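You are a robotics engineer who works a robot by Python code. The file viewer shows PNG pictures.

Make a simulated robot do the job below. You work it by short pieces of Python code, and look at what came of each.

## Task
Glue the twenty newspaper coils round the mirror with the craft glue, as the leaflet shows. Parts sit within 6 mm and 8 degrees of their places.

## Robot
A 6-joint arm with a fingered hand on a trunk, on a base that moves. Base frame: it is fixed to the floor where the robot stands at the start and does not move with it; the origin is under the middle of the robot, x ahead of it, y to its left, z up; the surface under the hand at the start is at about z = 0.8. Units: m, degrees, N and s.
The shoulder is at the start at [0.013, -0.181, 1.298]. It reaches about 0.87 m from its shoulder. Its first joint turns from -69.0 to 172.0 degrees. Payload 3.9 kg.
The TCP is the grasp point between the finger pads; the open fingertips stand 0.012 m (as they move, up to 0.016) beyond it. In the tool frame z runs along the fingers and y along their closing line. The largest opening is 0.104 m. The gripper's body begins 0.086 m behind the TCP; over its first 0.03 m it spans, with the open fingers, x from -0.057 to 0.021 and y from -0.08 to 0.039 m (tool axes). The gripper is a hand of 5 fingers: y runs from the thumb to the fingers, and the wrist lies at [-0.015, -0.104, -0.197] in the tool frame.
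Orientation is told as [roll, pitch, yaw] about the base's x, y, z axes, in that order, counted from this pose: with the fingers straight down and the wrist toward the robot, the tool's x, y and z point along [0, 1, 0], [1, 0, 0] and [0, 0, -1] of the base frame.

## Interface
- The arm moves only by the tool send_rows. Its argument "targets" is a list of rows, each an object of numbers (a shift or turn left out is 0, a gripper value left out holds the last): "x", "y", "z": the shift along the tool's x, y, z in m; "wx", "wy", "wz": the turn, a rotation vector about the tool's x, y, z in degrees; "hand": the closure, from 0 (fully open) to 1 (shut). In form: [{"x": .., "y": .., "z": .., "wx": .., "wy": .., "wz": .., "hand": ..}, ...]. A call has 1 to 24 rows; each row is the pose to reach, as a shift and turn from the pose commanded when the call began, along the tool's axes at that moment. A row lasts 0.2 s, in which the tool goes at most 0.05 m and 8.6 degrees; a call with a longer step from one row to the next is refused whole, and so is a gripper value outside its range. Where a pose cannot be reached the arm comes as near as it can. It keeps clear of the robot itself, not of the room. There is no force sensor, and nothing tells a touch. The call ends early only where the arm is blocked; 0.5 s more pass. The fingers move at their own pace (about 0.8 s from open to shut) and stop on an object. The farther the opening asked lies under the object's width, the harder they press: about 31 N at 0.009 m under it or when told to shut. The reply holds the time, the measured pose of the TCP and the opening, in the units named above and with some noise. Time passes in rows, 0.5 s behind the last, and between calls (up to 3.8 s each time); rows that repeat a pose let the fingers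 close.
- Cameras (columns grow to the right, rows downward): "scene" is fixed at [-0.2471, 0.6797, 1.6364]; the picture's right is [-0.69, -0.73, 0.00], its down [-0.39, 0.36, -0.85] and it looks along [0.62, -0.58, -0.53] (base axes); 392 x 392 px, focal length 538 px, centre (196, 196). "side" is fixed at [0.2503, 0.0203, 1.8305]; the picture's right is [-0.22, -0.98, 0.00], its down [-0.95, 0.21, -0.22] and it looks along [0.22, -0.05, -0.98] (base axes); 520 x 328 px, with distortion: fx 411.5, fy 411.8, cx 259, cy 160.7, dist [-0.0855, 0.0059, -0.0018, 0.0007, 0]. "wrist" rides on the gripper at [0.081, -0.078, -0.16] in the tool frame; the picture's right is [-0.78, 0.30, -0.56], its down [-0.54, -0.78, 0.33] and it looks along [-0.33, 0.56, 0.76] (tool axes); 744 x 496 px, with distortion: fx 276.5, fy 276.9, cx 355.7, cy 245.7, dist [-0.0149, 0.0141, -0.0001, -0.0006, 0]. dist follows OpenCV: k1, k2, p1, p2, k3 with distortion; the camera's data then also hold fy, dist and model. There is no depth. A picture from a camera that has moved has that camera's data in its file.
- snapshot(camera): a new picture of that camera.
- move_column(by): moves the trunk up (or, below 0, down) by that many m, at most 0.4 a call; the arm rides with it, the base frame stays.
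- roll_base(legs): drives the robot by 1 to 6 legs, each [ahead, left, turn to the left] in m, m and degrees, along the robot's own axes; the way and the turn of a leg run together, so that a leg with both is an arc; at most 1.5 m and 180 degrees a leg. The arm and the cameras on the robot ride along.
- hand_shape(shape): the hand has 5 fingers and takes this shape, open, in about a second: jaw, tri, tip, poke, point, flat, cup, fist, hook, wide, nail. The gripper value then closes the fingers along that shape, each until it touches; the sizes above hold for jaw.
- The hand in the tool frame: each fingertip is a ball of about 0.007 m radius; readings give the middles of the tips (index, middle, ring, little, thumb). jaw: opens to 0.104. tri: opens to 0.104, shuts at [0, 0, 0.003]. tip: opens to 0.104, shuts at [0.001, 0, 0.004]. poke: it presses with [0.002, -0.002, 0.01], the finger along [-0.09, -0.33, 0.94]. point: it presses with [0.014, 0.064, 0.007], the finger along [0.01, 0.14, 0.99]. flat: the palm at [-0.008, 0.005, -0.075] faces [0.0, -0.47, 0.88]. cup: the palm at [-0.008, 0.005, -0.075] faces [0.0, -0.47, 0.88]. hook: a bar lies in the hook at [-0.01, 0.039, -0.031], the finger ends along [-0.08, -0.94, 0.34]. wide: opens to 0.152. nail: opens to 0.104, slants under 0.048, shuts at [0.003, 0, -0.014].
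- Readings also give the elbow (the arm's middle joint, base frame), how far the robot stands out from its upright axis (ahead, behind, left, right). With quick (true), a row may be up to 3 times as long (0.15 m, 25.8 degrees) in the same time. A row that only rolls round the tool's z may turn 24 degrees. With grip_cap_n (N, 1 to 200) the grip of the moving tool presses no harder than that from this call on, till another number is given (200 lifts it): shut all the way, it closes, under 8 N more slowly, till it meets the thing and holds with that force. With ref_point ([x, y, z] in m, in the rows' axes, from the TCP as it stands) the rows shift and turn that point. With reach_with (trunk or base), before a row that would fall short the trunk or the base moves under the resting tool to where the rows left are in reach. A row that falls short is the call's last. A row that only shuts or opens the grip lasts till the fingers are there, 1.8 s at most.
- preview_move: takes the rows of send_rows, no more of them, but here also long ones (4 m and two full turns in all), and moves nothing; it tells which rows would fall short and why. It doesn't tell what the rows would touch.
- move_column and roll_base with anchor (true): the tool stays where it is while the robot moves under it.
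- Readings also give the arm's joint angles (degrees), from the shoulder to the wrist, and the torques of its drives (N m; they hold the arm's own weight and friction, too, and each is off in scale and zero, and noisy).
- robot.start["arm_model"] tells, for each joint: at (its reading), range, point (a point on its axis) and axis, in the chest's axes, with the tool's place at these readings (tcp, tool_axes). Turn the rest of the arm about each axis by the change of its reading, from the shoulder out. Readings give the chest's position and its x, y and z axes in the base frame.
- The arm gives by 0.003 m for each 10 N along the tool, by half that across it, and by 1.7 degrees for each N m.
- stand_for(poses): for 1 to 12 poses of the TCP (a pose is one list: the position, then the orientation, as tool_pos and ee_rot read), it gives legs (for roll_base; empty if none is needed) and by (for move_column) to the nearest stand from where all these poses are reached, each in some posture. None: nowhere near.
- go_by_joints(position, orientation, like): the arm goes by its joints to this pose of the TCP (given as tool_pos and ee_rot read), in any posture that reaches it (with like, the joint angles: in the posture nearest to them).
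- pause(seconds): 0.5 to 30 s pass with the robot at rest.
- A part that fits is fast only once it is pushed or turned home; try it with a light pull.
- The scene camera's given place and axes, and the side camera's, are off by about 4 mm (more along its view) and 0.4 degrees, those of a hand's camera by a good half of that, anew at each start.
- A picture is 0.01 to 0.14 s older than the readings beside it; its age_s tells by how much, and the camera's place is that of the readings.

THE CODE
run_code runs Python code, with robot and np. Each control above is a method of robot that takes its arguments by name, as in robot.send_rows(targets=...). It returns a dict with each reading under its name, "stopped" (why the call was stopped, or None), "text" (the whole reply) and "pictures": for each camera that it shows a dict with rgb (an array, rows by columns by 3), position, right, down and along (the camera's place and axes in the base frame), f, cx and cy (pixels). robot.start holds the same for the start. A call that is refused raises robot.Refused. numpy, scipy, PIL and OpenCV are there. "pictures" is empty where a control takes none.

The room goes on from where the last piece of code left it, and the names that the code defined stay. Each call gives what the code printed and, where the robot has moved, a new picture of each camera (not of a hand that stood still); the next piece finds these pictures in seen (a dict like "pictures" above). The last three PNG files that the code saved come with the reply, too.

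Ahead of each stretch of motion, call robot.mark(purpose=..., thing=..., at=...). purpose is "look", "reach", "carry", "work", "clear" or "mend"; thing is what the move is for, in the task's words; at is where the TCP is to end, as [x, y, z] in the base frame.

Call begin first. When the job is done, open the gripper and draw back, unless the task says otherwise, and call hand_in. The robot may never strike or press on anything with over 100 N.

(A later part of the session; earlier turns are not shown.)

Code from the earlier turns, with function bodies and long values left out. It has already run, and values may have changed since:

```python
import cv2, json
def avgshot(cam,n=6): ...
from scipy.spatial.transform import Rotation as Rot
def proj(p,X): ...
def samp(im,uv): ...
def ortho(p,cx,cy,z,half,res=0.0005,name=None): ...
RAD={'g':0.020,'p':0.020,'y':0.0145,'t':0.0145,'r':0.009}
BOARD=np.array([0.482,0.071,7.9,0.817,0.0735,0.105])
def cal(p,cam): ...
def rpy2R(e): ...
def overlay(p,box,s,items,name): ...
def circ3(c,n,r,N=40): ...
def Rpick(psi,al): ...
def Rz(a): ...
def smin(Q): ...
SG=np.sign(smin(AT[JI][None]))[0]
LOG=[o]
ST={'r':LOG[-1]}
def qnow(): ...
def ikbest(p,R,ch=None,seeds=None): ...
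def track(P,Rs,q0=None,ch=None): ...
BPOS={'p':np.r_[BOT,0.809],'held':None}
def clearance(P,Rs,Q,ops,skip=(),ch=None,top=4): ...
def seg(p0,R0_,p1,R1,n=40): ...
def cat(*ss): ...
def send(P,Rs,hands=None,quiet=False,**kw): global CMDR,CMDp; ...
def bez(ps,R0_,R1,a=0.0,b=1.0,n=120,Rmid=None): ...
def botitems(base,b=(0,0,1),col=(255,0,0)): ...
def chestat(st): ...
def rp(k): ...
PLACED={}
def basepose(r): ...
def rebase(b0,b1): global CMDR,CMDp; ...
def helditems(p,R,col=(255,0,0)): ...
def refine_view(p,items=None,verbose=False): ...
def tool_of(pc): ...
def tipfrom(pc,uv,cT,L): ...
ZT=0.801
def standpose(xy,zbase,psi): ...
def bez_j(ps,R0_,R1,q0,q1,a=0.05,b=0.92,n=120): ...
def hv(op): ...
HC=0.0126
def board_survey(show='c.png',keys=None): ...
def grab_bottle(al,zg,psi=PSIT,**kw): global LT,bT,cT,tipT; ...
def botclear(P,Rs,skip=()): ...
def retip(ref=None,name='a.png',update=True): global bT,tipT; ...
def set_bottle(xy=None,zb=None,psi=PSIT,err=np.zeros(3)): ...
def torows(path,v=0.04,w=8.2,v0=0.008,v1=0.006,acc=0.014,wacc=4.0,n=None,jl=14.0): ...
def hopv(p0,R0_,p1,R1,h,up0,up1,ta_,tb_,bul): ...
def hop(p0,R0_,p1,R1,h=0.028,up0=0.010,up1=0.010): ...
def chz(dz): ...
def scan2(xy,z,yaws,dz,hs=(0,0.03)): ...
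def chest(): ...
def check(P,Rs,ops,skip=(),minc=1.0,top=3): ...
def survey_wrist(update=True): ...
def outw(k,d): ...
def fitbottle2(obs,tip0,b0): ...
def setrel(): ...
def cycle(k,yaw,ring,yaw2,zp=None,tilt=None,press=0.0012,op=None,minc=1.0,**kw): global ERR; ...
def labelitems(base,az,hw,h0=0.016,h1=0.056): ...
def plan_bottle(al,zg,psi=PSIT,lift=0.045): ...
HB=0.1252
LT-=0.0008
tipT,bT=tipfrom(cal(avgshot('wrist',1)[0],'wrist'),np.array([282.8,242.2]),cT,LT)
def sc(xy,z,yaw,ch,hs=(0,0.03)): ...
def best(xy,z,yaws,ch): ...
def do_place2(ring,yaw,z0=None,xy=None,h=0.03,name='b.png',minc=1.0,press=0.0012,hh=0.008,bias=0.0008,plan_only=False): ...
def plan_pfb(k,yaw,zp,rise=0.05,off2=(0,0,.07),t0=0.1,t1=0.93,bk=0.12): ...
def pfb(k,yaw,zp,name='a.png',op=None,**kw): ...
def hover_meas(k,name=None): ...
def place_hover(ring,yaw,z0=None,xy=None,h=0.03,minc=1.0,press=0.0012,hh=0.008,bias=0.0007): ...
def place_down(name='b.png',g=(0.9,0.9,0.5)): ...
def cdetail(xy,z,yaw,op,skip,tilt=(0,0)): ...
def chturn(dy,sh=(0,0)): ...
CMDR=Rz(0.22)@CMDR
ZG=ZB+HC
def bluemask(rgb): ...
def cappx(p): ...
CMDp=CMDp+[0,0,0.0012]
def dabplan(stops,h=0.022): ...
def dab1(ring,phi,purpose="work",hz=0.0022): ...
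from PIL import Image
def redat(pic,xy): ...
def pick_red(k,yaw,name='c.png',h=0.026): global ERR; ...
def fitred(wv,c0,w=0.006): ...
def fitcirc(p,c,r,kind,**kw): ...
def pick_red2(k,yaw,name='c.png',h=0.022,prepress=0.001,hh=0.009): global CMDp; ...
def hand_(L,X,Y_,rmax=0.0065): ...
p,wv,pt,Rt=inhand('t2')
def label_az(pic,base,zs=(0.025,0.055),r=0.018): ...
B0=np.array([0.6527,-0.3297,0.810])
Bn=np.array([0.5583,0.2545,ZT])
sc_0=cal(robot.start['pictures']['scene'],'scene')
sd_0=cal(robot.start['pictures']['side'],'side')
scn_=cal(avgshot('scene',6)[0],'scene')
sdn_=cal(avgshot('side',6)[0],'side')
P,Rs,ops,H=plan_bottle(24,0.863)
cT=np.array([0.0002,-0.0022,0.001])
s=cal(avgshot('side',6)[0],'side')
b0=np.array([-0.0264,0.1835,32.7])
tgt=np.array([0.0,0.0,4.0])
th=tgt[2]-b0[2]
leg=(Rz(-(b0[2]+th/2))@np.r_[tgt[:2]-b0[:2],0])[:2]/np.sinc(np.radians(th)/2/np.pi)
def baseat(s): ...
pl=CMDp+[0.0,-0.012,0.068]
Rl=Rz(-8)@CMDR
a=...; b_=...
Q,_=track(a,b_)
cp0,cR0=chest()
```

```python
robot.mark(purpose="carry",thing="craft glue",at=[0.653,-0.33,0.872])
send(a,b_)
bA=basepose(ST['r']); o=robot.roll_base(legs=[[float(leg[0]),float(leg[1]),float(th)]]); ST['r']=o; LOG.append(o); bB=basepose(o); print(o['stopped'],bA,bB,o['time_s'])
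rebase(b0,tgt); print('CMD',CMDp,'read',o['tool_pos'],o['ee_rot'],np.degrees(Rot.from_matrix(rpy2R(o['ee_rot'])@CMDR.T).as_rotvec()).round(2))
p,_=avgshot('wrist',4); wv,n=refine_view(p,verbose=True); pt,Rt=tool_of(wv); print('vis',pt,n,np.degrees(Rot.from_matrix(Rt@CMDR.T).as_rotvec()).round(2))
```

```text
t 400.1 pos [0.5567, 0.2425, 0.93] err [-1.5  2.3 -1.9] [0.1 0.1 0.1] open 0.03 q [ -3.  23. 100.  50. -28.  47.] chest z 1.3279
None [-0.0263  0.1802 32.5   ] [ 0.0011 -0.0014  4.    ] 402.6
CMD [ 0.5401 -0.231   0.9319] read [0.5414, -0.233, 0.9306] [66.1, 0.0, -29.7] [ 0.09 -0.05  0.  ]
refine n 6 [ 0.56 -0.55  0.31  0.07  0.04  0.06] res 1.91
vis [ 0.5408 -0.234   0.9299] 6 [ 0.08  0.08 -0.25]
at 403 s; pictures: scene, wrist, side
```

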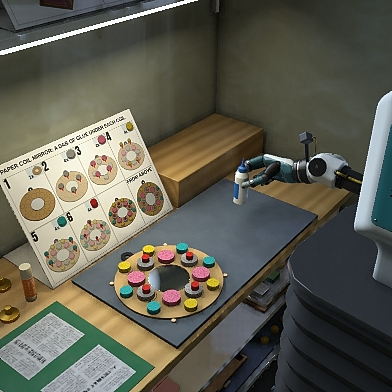

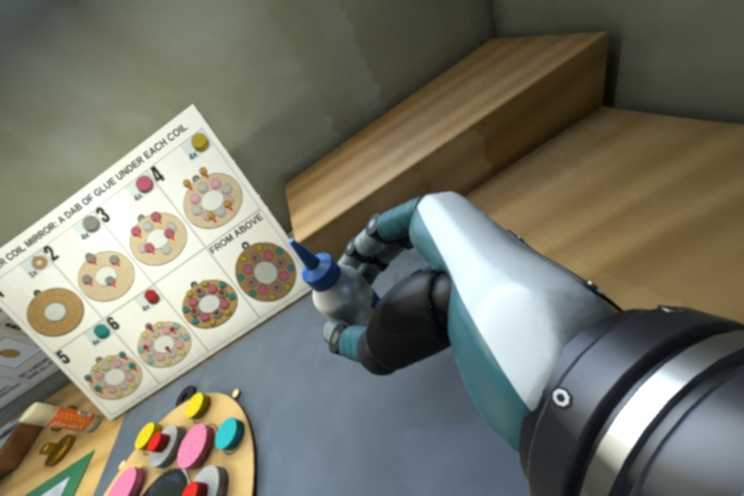

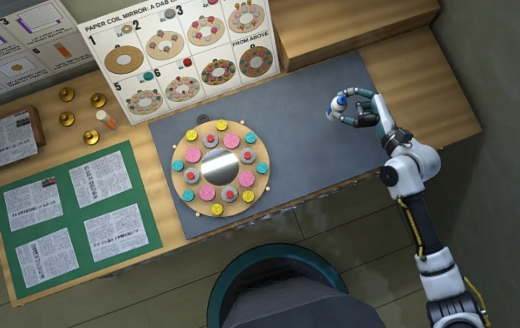

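```python
CMDp=np.array([0.5413,-0.2358,0.9315])
res=board_survey(show='c.png')
for k,v in res.items(): print(k,v,None if v is None else round(float(np.hypot(*v[1])),1))
for psi in (50,52,54):
    ps,Rs_=standpose(B0[:2],B0[2]+0.010,psi); qs,m=ikbest(ps,Rs_,seeds=[[26,27,51,94,-27,0]])
    PR=torows(bez_j([CMDp,CMDp+(ps-CMDp)*[0.4,0.4,0],ps+[0,0,0.035],ps],CMDR,Rs_,qnow(),qs,0.05,0.85),v=0.04,v0=0.008,v1=0.005,w=8.5,wacc=8)
    pd,Rd=standpose(B0[:2],B0[2],psi); P=np.r_[PR[0],[pd]]; Rs=np.r_[PR[1],[Rd]]; Q,E=track(P,Rs)
    print(psi,len(P),E.max().round(4),(smin(Q)*SG*1000).round(0),Q[-1].round(0),clearance(P,Rs,Q,np.r_[[0.033]*(len(P)-1),0.066],('table',),top=2))
```

```text
g3 ('I0', [-0.1, -0.6], 0.83) 0.6
g4 ('I4', [0.1, 2.2], 0.72) 2.2
g2 ('I6', [1.8, -0.9], 0.68) 2.0
g1 ('I2', [2.8, 1.8], 0.62) 3.3
p3 ('I5', [-0.4, 0.4], 0.62) 0.6
p4 ('I7', [-0.2, 2.6], 0.82) 2.6
p2 ('I3', [1.5, -0.5], 0.69) 1.6
p1 ('I1', [-0.4, 2.0], 0.76) 2.0
y3 ('O4', [2.0, 0.5], 0.83) 2.1
y1 ('O3', [-1.4, 1.7], 0.54) 2.2
y2 ('O7', [2.9, 0.6], 0.72) 3.0
y4 ('O0', [4.1, 1.7], 0.93) 4.4
t3 ('O6', [2.8, -0.4], 0.62) 2.8
t4 ('O5', [-0.2, -0.1], 0.67) 0.2
t2 ('O1', [-1.6, 1.6], 0.49) 2.3
t1 ('O2', [-1.4, 1.4], 0.61) 2.0
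r3 ('I2', [-0.1, 2.0], 0.62) 2.0
r1 ('I4', [-4.1, -0.0], 0.61) 4.1
r4 ('I6', [-1.3, 0.3], 0.65) 1.3
r2 ('I0', [-0.8, -1.6], 0.62) 1.8
50 8 0.0 [46. 44. 41. 37. 32. 28. 26. 24.] [ 22.  25.  58.  81. -22.  13.] [(28.7, 'box', 'h0', 7), (159.2, 'wall', 'wrist', 6)]
52 8 0.0 [46. 44. 42. 38. 32. 28. 27. 25.] [ 24.  26.  55.  86. -25.   8.] [(27.8, 'box', 'h0', 7), (152.3, 'wall', 'wrist', 6)]
54 8 0.0 [46. 45. 43. 38. 33. 29. 27. 25.] [ 25.  26.  52.  91. -28.   3.] [(27.0, 'box', 'h0', 7), (145.5, 'wall', 'wrist', 6)]
at 403 s; pictures: c.png
```

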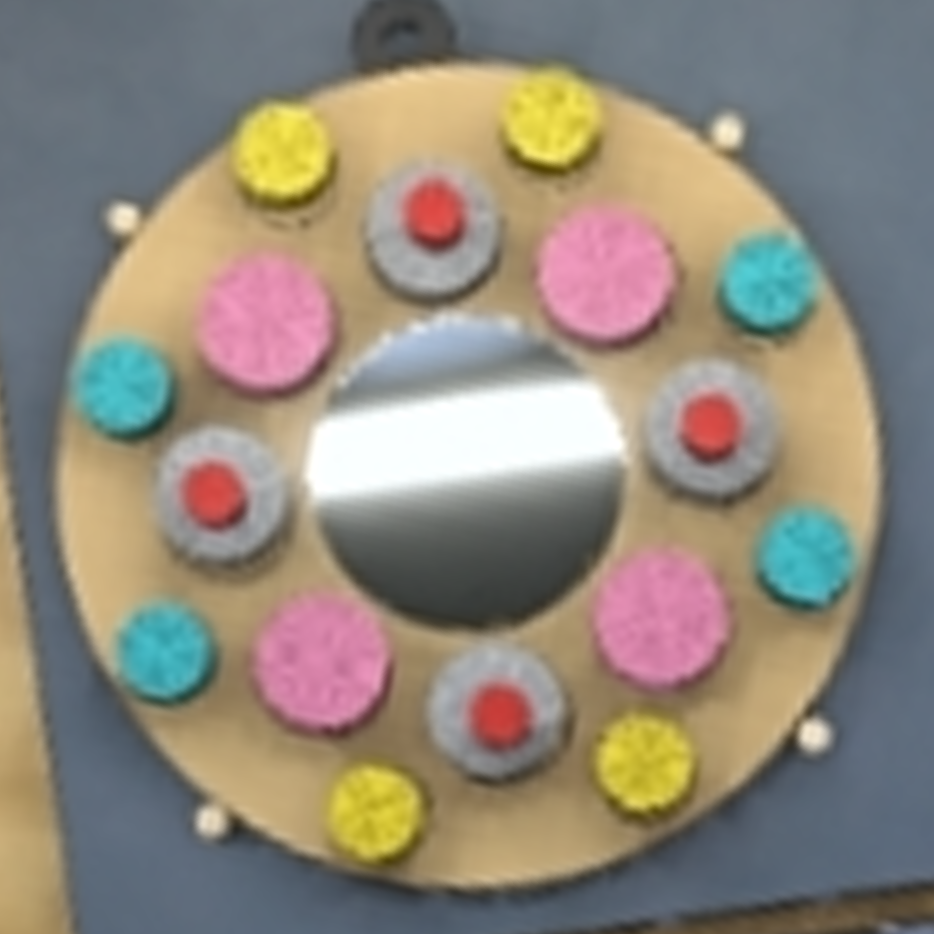

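```python
def silfit(pic,xy,z0,r,chan,w=0.005):
    uv0=proj(pic,np.r_[xy,z0+HC/2])[0]; x0,y0=int(uv0[0])-11,int(uv0[1])-11; I=pic['rgb'][y0:y0+23,x0:x0+23].astype(float)
    m=chan(I); SS=8; best=[]
    an=np.linspace(0,2*np.pi,48,endpoint=False); C=np.c_[np.cos(an),np.sin(an),0*an]*r
    for dx in np.arange(-w,w+1e-9,0.0004):
        for dy in np.arange(-w,w+1e-9,0.0004):
            c=np.r_[xy[0]+dx,xy[1]+dy,z0]; U=(proj(pic,np.r_[c+C,c+C+[0,0,HC]])-[x0,y0])*SS-0.5
            T=np.zeros((23*SS,23*SS),np.uint8); cv2.fillConvexPoly(T,cv2.convexHull((U*16).round().astype(np.int32)),255,shift=4)
            T=cv2.GaussianBlur(cv2.resize(T.astype(np.float32),(23,23),interpolation=cv2.INTER_AREA),(0,0),0.7)
            best.append((np.corrcoef(T.ravel(),m.ravel())[0,1],dx,dy))
    b=max(best); return round(b[0],3),round(b[1]*1e3,1),round(b[2]*1e3,1)
redc=lambda I:np.clip((I[...,0]-I[...,1])/(I[...,0]+I[...,1]+10),0,0.55)
sd=cal(avgshot('side',10)[0],'side'); scn_=cal(avgshot('scene',10)[0],'scene')
for k in ('r2','r3','r1','r4'): print(k,PLACED[k],'side',silfit(sd,rp(PLACED[k]),ZG,0.009,redc,0.006),'scene',silfit(scn_,rp(PLACED[k]),ZG,0.009,redc,0.006))
items=[]
for k,ring in PLACED.items(): items.append((circ3(np.r_[rp(ring),ZG+(HC if k[0]=='r' else 0)],[0,0,1],RAD[k[0]]),(0,255,0)))
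overlay(scn_,(108,238,232,324),8,items,'a.png'); overlay(sd,(168,112,276,222),9,items,'b.png')
```

```text
r2 I0 side (np.float64(0.94), np.float64(1.2), np.float64(-1.2)) scene (np.float64(0.894), np.float64(4.0), np.float64(-4.8))
r3 I2 side (np.float64(0.947), np.float64(0.8), np.float64(2.4)) scene (np.float64(0.714), np.float64(2.4), np.float64(0.4))
r1 I4 side (np.float64(0.942), np.float64(-3.2), np.float64(0.4)) scene (np.float64(0.712), np.float64(0.0), np.float64(-2.8))
r4 I6 side (np.float64(0.92), np.float64(0.0), np.float64(-0.4)) scene (np.float64(0.921), np.float64(1.6), np.float64(-2.4))
at 403 s; pictures: a.png, b.png
```

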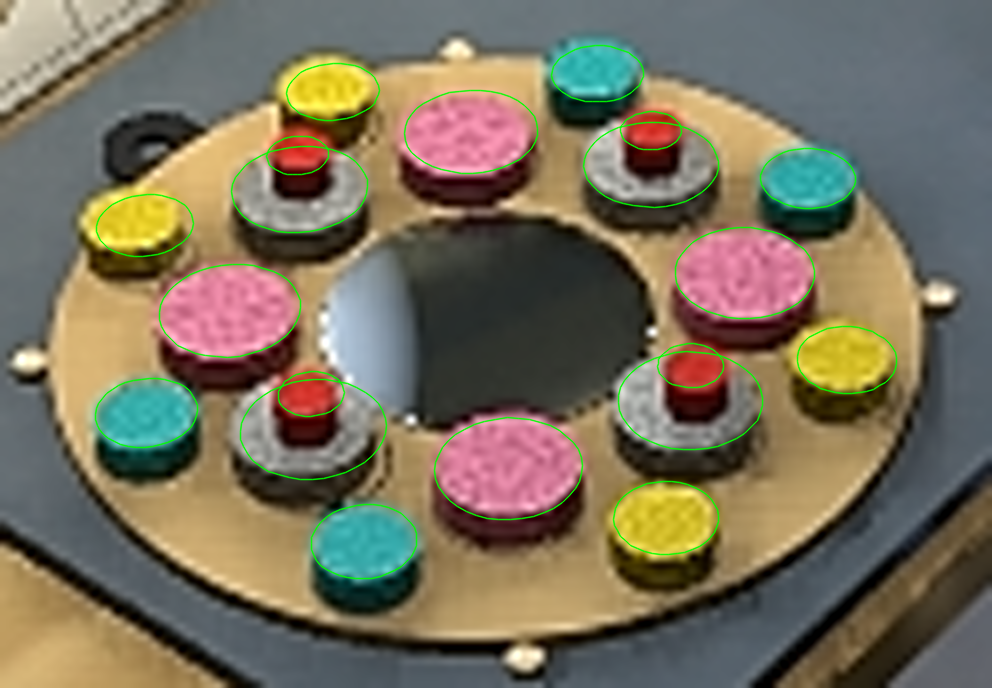

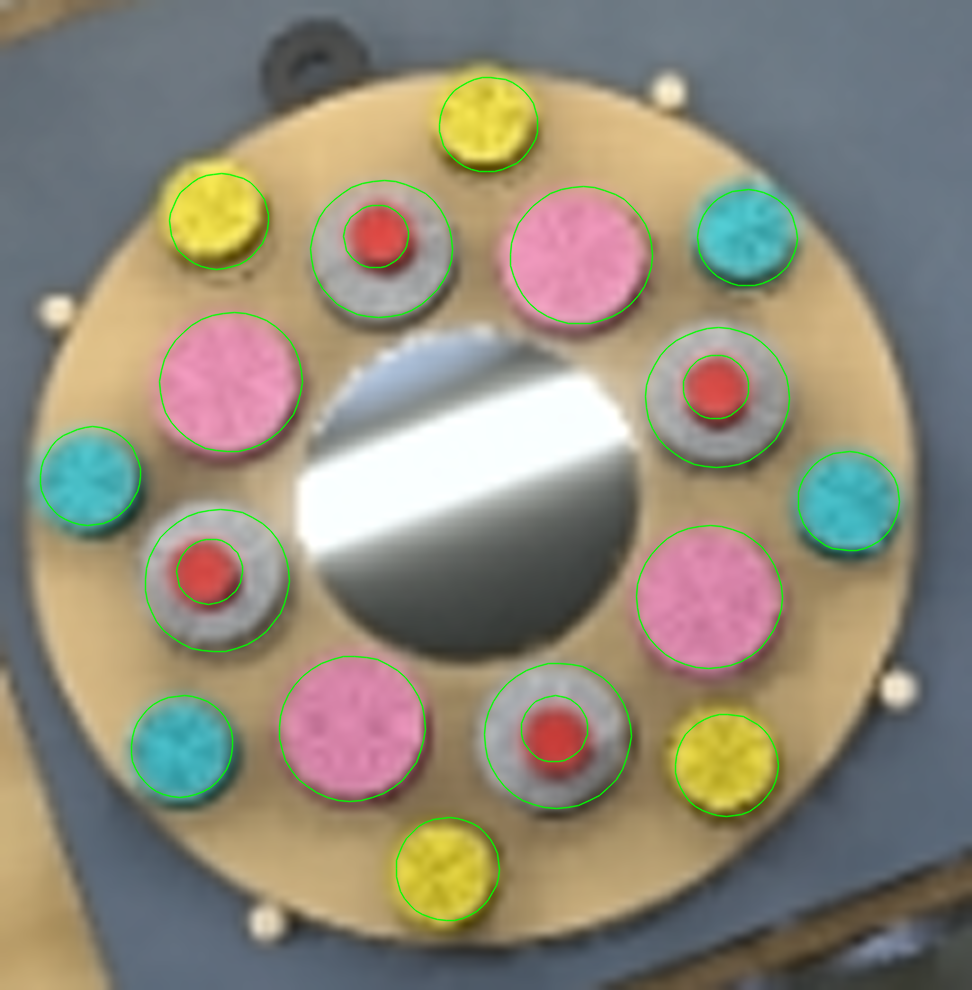

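```python
DC0=np.array([-0.6,0.3]); psi=53
ps,Rs_=standpose(B0[:2],B0[2]+0.009,psi); qs,m=ikbest(ps,Rs_,seeds=[[26,27,51,94,-27,0]])
PR=torows(bez_j([CMDp,CMDp+(ps-CMDp)*[0.4,0.4,0],ps+[0,0,0.035],ps],CMDR,Rs_,qnow(),qs,0.05,0.85),v=0.035,v0=0.008,v1=0.004,acc=0.011,w=8.5,wacc=8)
check(*PR,0.033,skip=('table',),minc=5)
robot.mark(purpose="carry",thing="craft glue",at=(ps-[0,0,.009]).round(3).tolist()); send(*PR)
pt,Rt=retip(); print('  base',pt+Rt@(tipT-bT*HB),'axis',Rt@bT)
overlay(cal(avgshot('scene',4)[0],'scene'),(210,140,270,205),11,helditems(pt,Rt),'b.png')
```

```text
rows 7 ik 0.0000 qend [ 23.  26.  57.  84. -26.  10.] j1min 25 smin 27 dq 11 [(39.0, 'box', 'h0', 6), (148.9, 'wall', 'wrist', 6), (176.8, 'card', 'b3', 2)]
t 405.1 pos [0.6525, -0.3285, 0.8794] err [-0.5  3.1 -1.7] [ 0.2  0.  -0.3] open 0.03 q [ 23.  26.  57.  84. -26.  10.] chest z 1.3286
  n 0 track err [-0.8  1.9 -2.2] tip px [292.6 242.2] cap res [-2.2 -1.3] 1171 GOOD tip shift [-1.1 -1.1 -2.6] tip rel None tilt 2.2
  base [ 0.6526 -0.3258  0.8169] axis [-0.0248 -0.0285  0.9993]
at 405 s; pictures: scene, wrist, side, a.png, b.png
```

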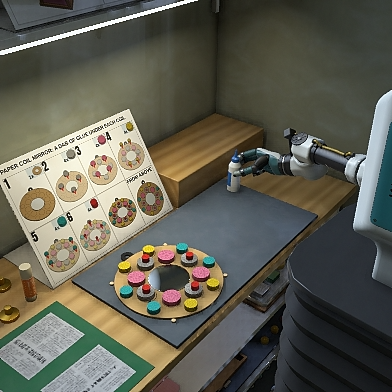

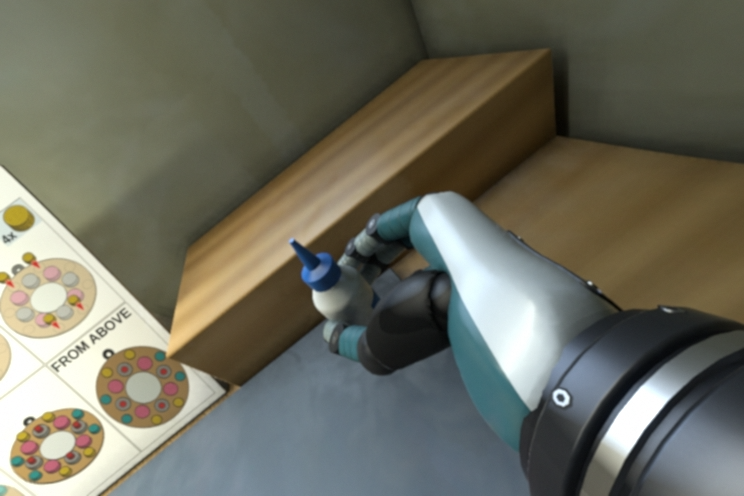

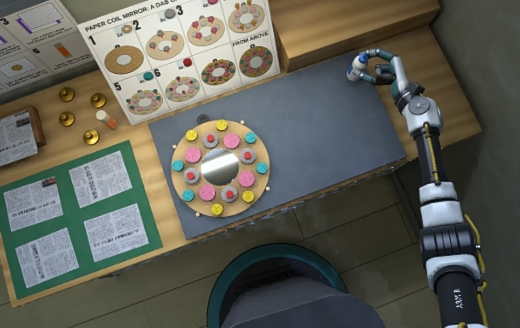

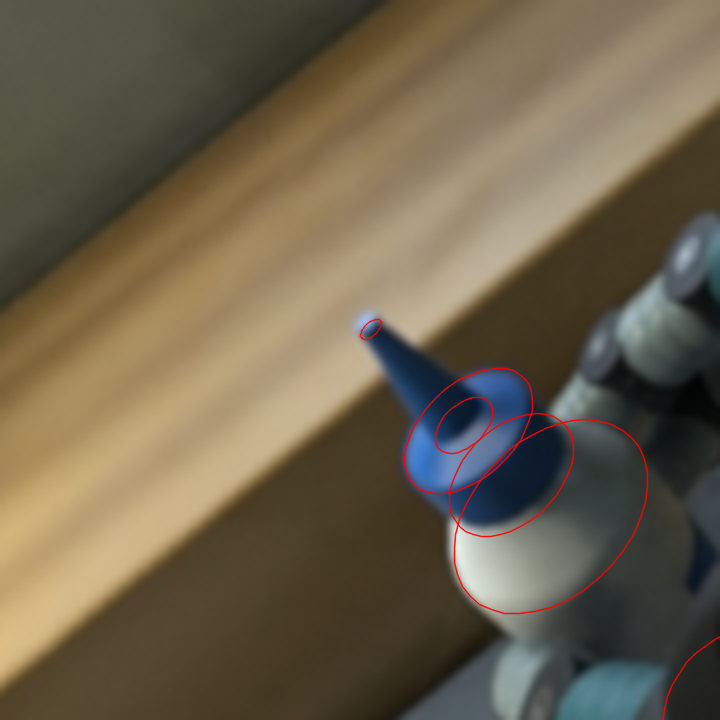

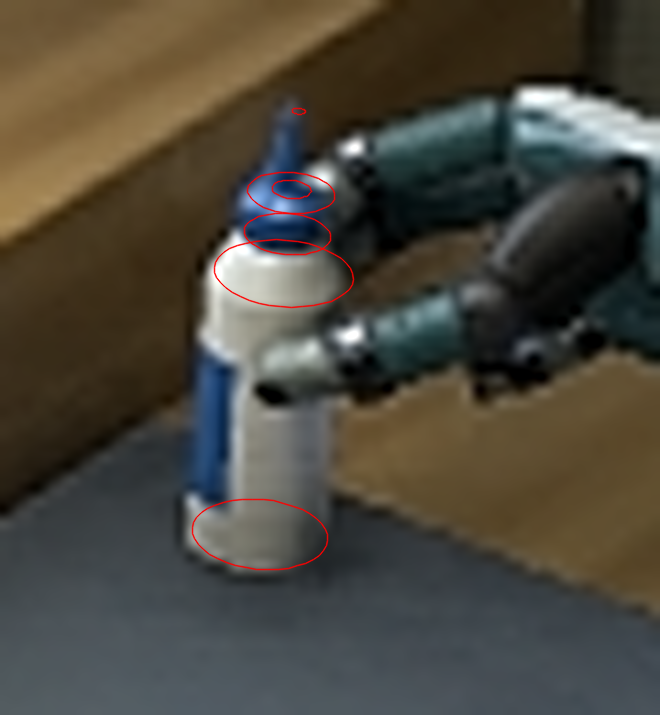

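```python
p,_=avgshot('wrist',3); wv=cal(p,'wrist'); tipT,bT=tipfrom(wv,np.array([291.3,240.8]),cT,LT); BPOS['held']=(tipT,bT); print(tipT,Rt@bT)
set_bottle(xy=B0[:2],zb=B0[2],psi=53,err=np.array([-0.0005,0.002,-0.0012]))
print(ST['r']['joint torques'],LOG[-2]['joint torques'])
scn_=cal(avgshot('scene',6)[0],'scene'); sdn_=cal(avgshot('side',6)[0],'side')
overlay(scn_,(210,140,270,205),11,botitems(B0),'b.png'); overlay(sdn_,(330,40,400,100),11,botitems(B0),'c.png')
print(label_az(scn_,B0),label_az(sdn_,B0))
```

```text
[ 0.058  -0.002  -0.0248] [ 0.0066 -0.0181  0.9998]
t 407.4 pos [0.6533, -0.3318, 0.8714] err [-1.1  2.  -1.6] [ 0.2 -0.3 -0.1] open 0.067 q [ 25.  26.  54.  89. -26.   4.] chest z 1.3286
  tip at [ 0.6533 -0.3257  0.9352]
[17.44, 11.22, -0.14, 7.83, 0.01, 0.32, -0.04] [17.31, 12.24, -0.18, 8.63, -0.07, 0.41, 0.04]
('visible', ([52.0], [212.0]), 'blue', ([52.0], [90.0])) ('visible', ([58.0], [220.0]), 'blue', ([64.0], [82.0]))
at 407 s; pictures: scene, wrist, side, a.png, b.png, c.png
```

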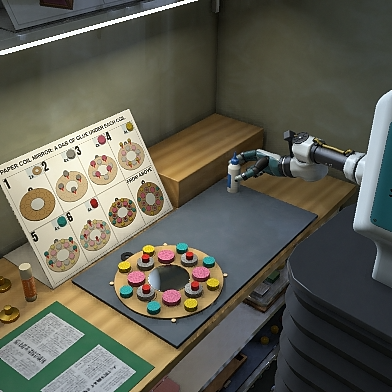

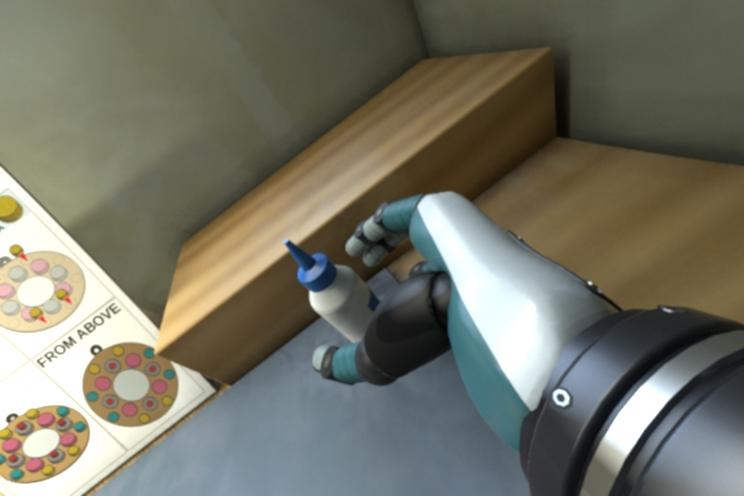

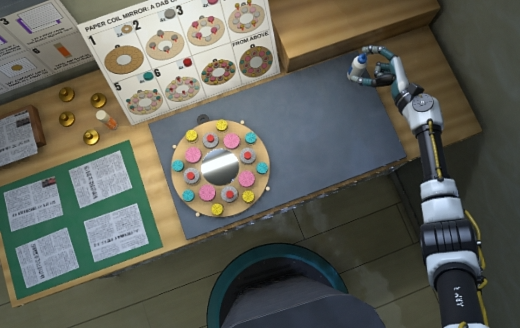

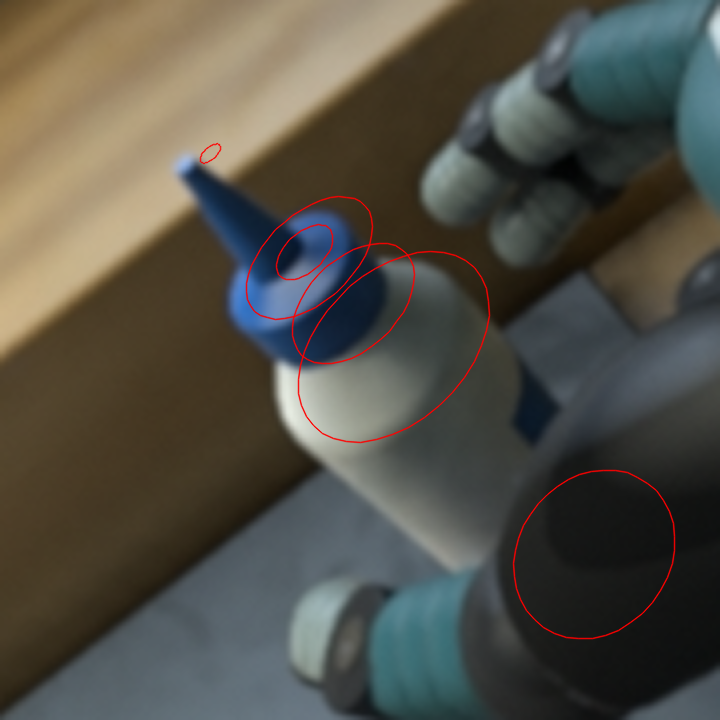

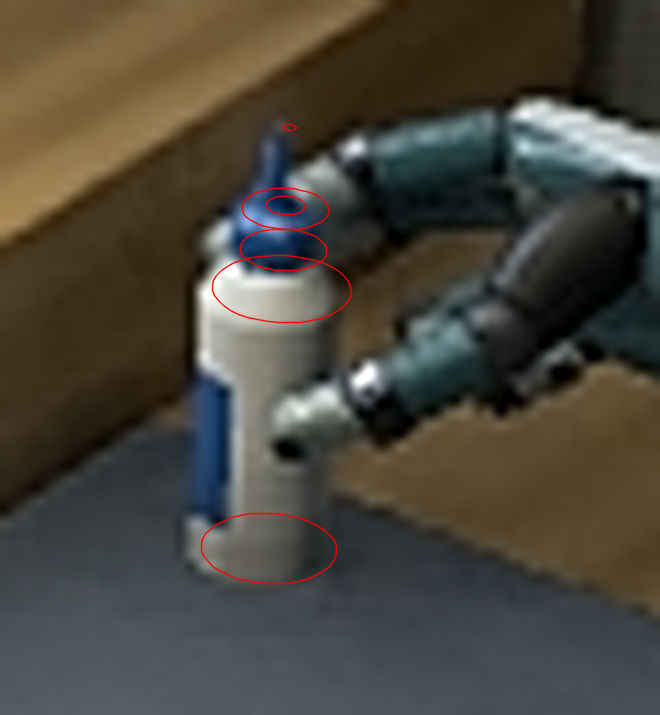

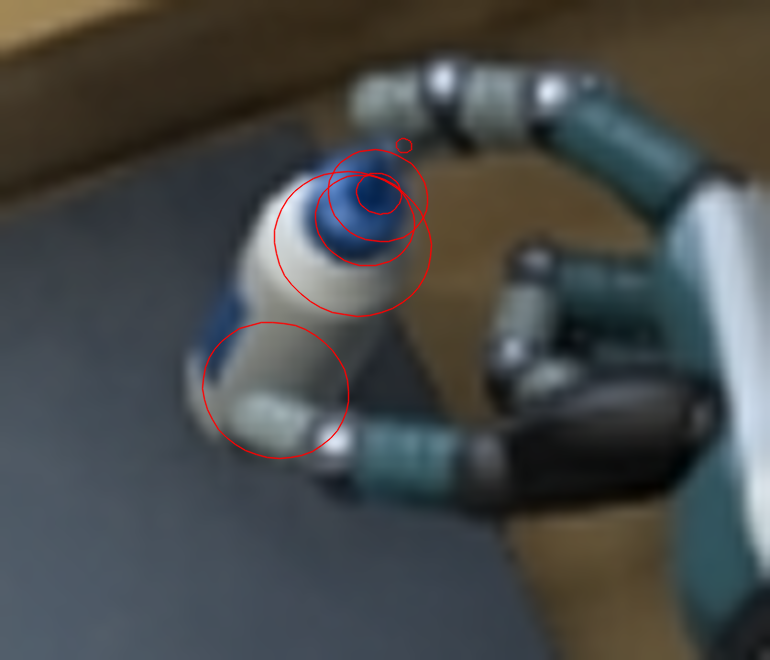

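```python
BPOS['p']=np.array([0.6530,-0.3257,0.810])
back=-CMDR[:,2]*[1,1,0]; back/=np.linalg.norm(back)
pe=CMDp+np.array([-0.105,-0.025,0.115]); Re=Rz(8)@CMDR
path=bez_j([CMDp,CMDp+back*0.07+[0,0,0.015],pe+[0.025,-0.012,-0.05],pe],CMDR,Re,qnow(),ikbest(pe,Re,seeds=[[0,26,100,50,-26,40]])[0],0.3,0.95)
a,b_=torows(path,v=0.04,v0=0.008,v1=0.008,acc=0.012)
ops=np.minimum(0.066+0.012*np.arange(len(a)),0.104); ops[-1]=0.104
check(a,b_,ops,minc=6,top=4)
robot.mark(purpose="clear",thing="craft glue",at=pe.round(3).tolist())
o=send(a,b_,hands=[max(0.0,hv(x)) for x in ops[:-1]]+[0.0])
scn_=cal(avgshot('scene',8)[0],'scene'); sdn_=cal(avgshot('side',8)[0],'side')
print(label_az(scn_,BPOS['p']),label_az(sdn_,BPOS['p']))
A=np.hstack([robot.start['pictures']['side']['rgb'],sdn_['rgb'].astype(np.uint8)]); Image.fromarray(A).resize((1560,492),Image.LANCZOS).save('a.png')
A=np.hstack([robot.start['pictures']['scene']['rgb'],scn_['rgb'].astype(np.uint8)]); Image.fromarray(A).resize((1568,784),Image.LANCZOS).save('b.png')
res=board_survey(show='c.png'); print({k:(v[0],round(float(np.hypot(*v[1])),1)) for k,v in res.items() if v})
```

```text
rows 7 ik 0.0000 qend [ -3.  50.  95.  86. -23.  36.] j1min 28 smin 26 dq 11 [(10.9, 'bottle', 'h8', 0), (35.2, 'box', 'h0', 0), (43.4, 'table', 'h26', 0), (106.1, 'wall', 'wrist', 5)]
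t 410.0 pos [0.5473, -0.3568, 0.9897] err [-2.1  2.   1.7] [ 0.3 -0.2 -0.1] open 0.1019 q [ -4.  50.  96.  84. -22.  38.] chest z 1.3271
('visible', ([52.0], [212.0]), 'blue', ([52.0], [102.0])) ('visible', ([58.0], [220.0]), 'blue', ([58.0], [100.0]))
{'g3': ('I0', 0.6), 'g4': ('I4', 2.2), 'g2': ('I6', 2.1), 'g1': ('I2', 3.3), 'p3': ('I5', 0.5), 'p4': ('I7', 2.6), 'p2': ('I3', 1.6), 'p1': ('I1', 2.2), 'y3': ('O4', 2.0), 'y1': ('O3', 2.2), 'y2': ('O7', 3.0), 'y4': ('O0', 4.4), 't3': ('O6', 2.8), 't4': ('O5', 0.3), 't2': ('O1', 2.3), 't1': ('O2', 1.7), 'r3': ('I2', 1.9), 'r1': ('I4', 4.1), 'r4': ('I6', 1.3), 'r2': ('I0', 1.9)}
at 410 s; pictures: scene, wrist, side, a.png, b.png, c.png
```

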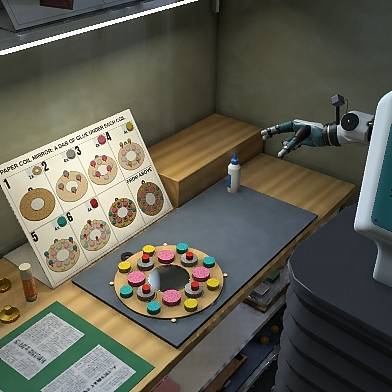

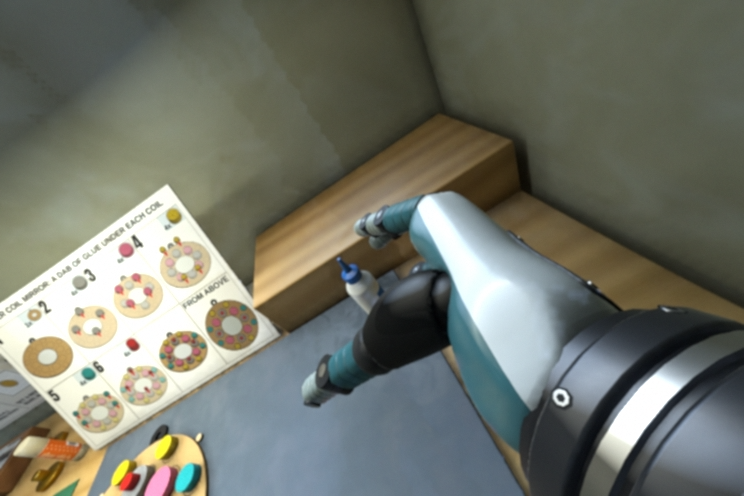

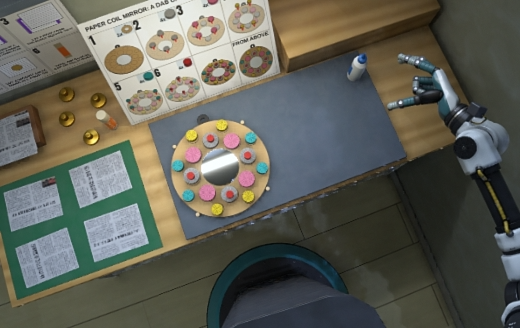

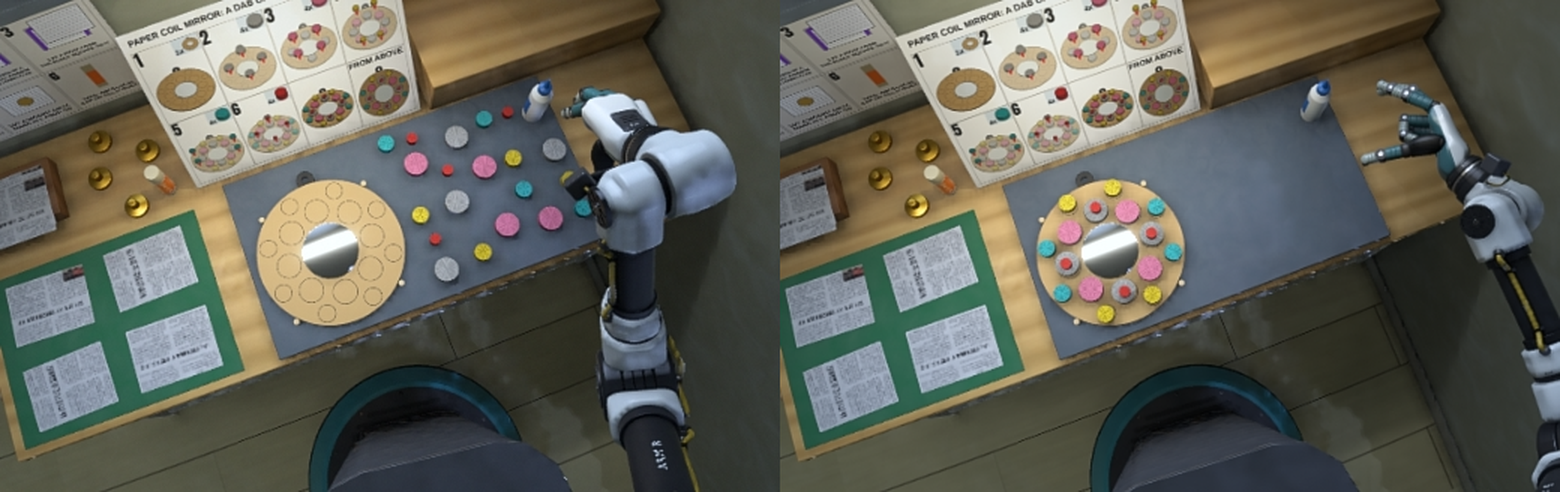

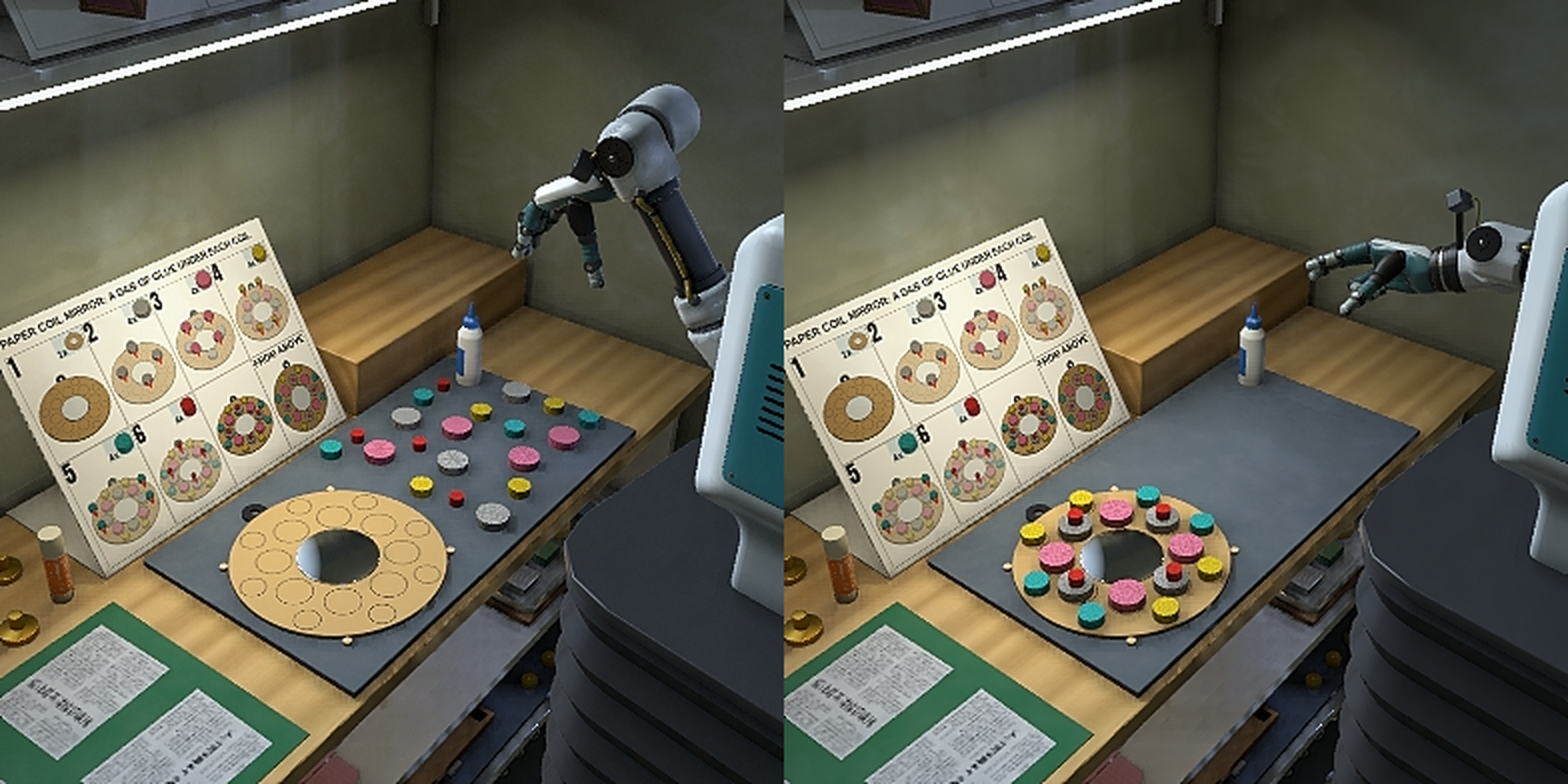

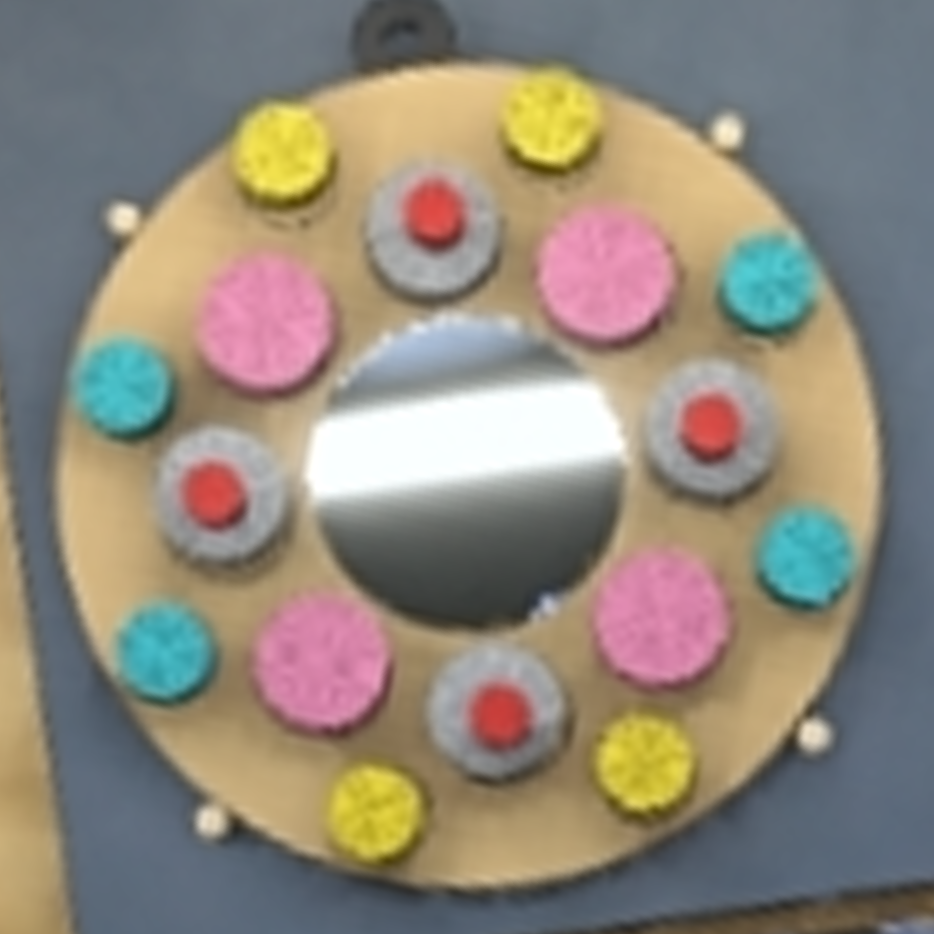

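Request:
hand_in()

```text
Handed in.
```

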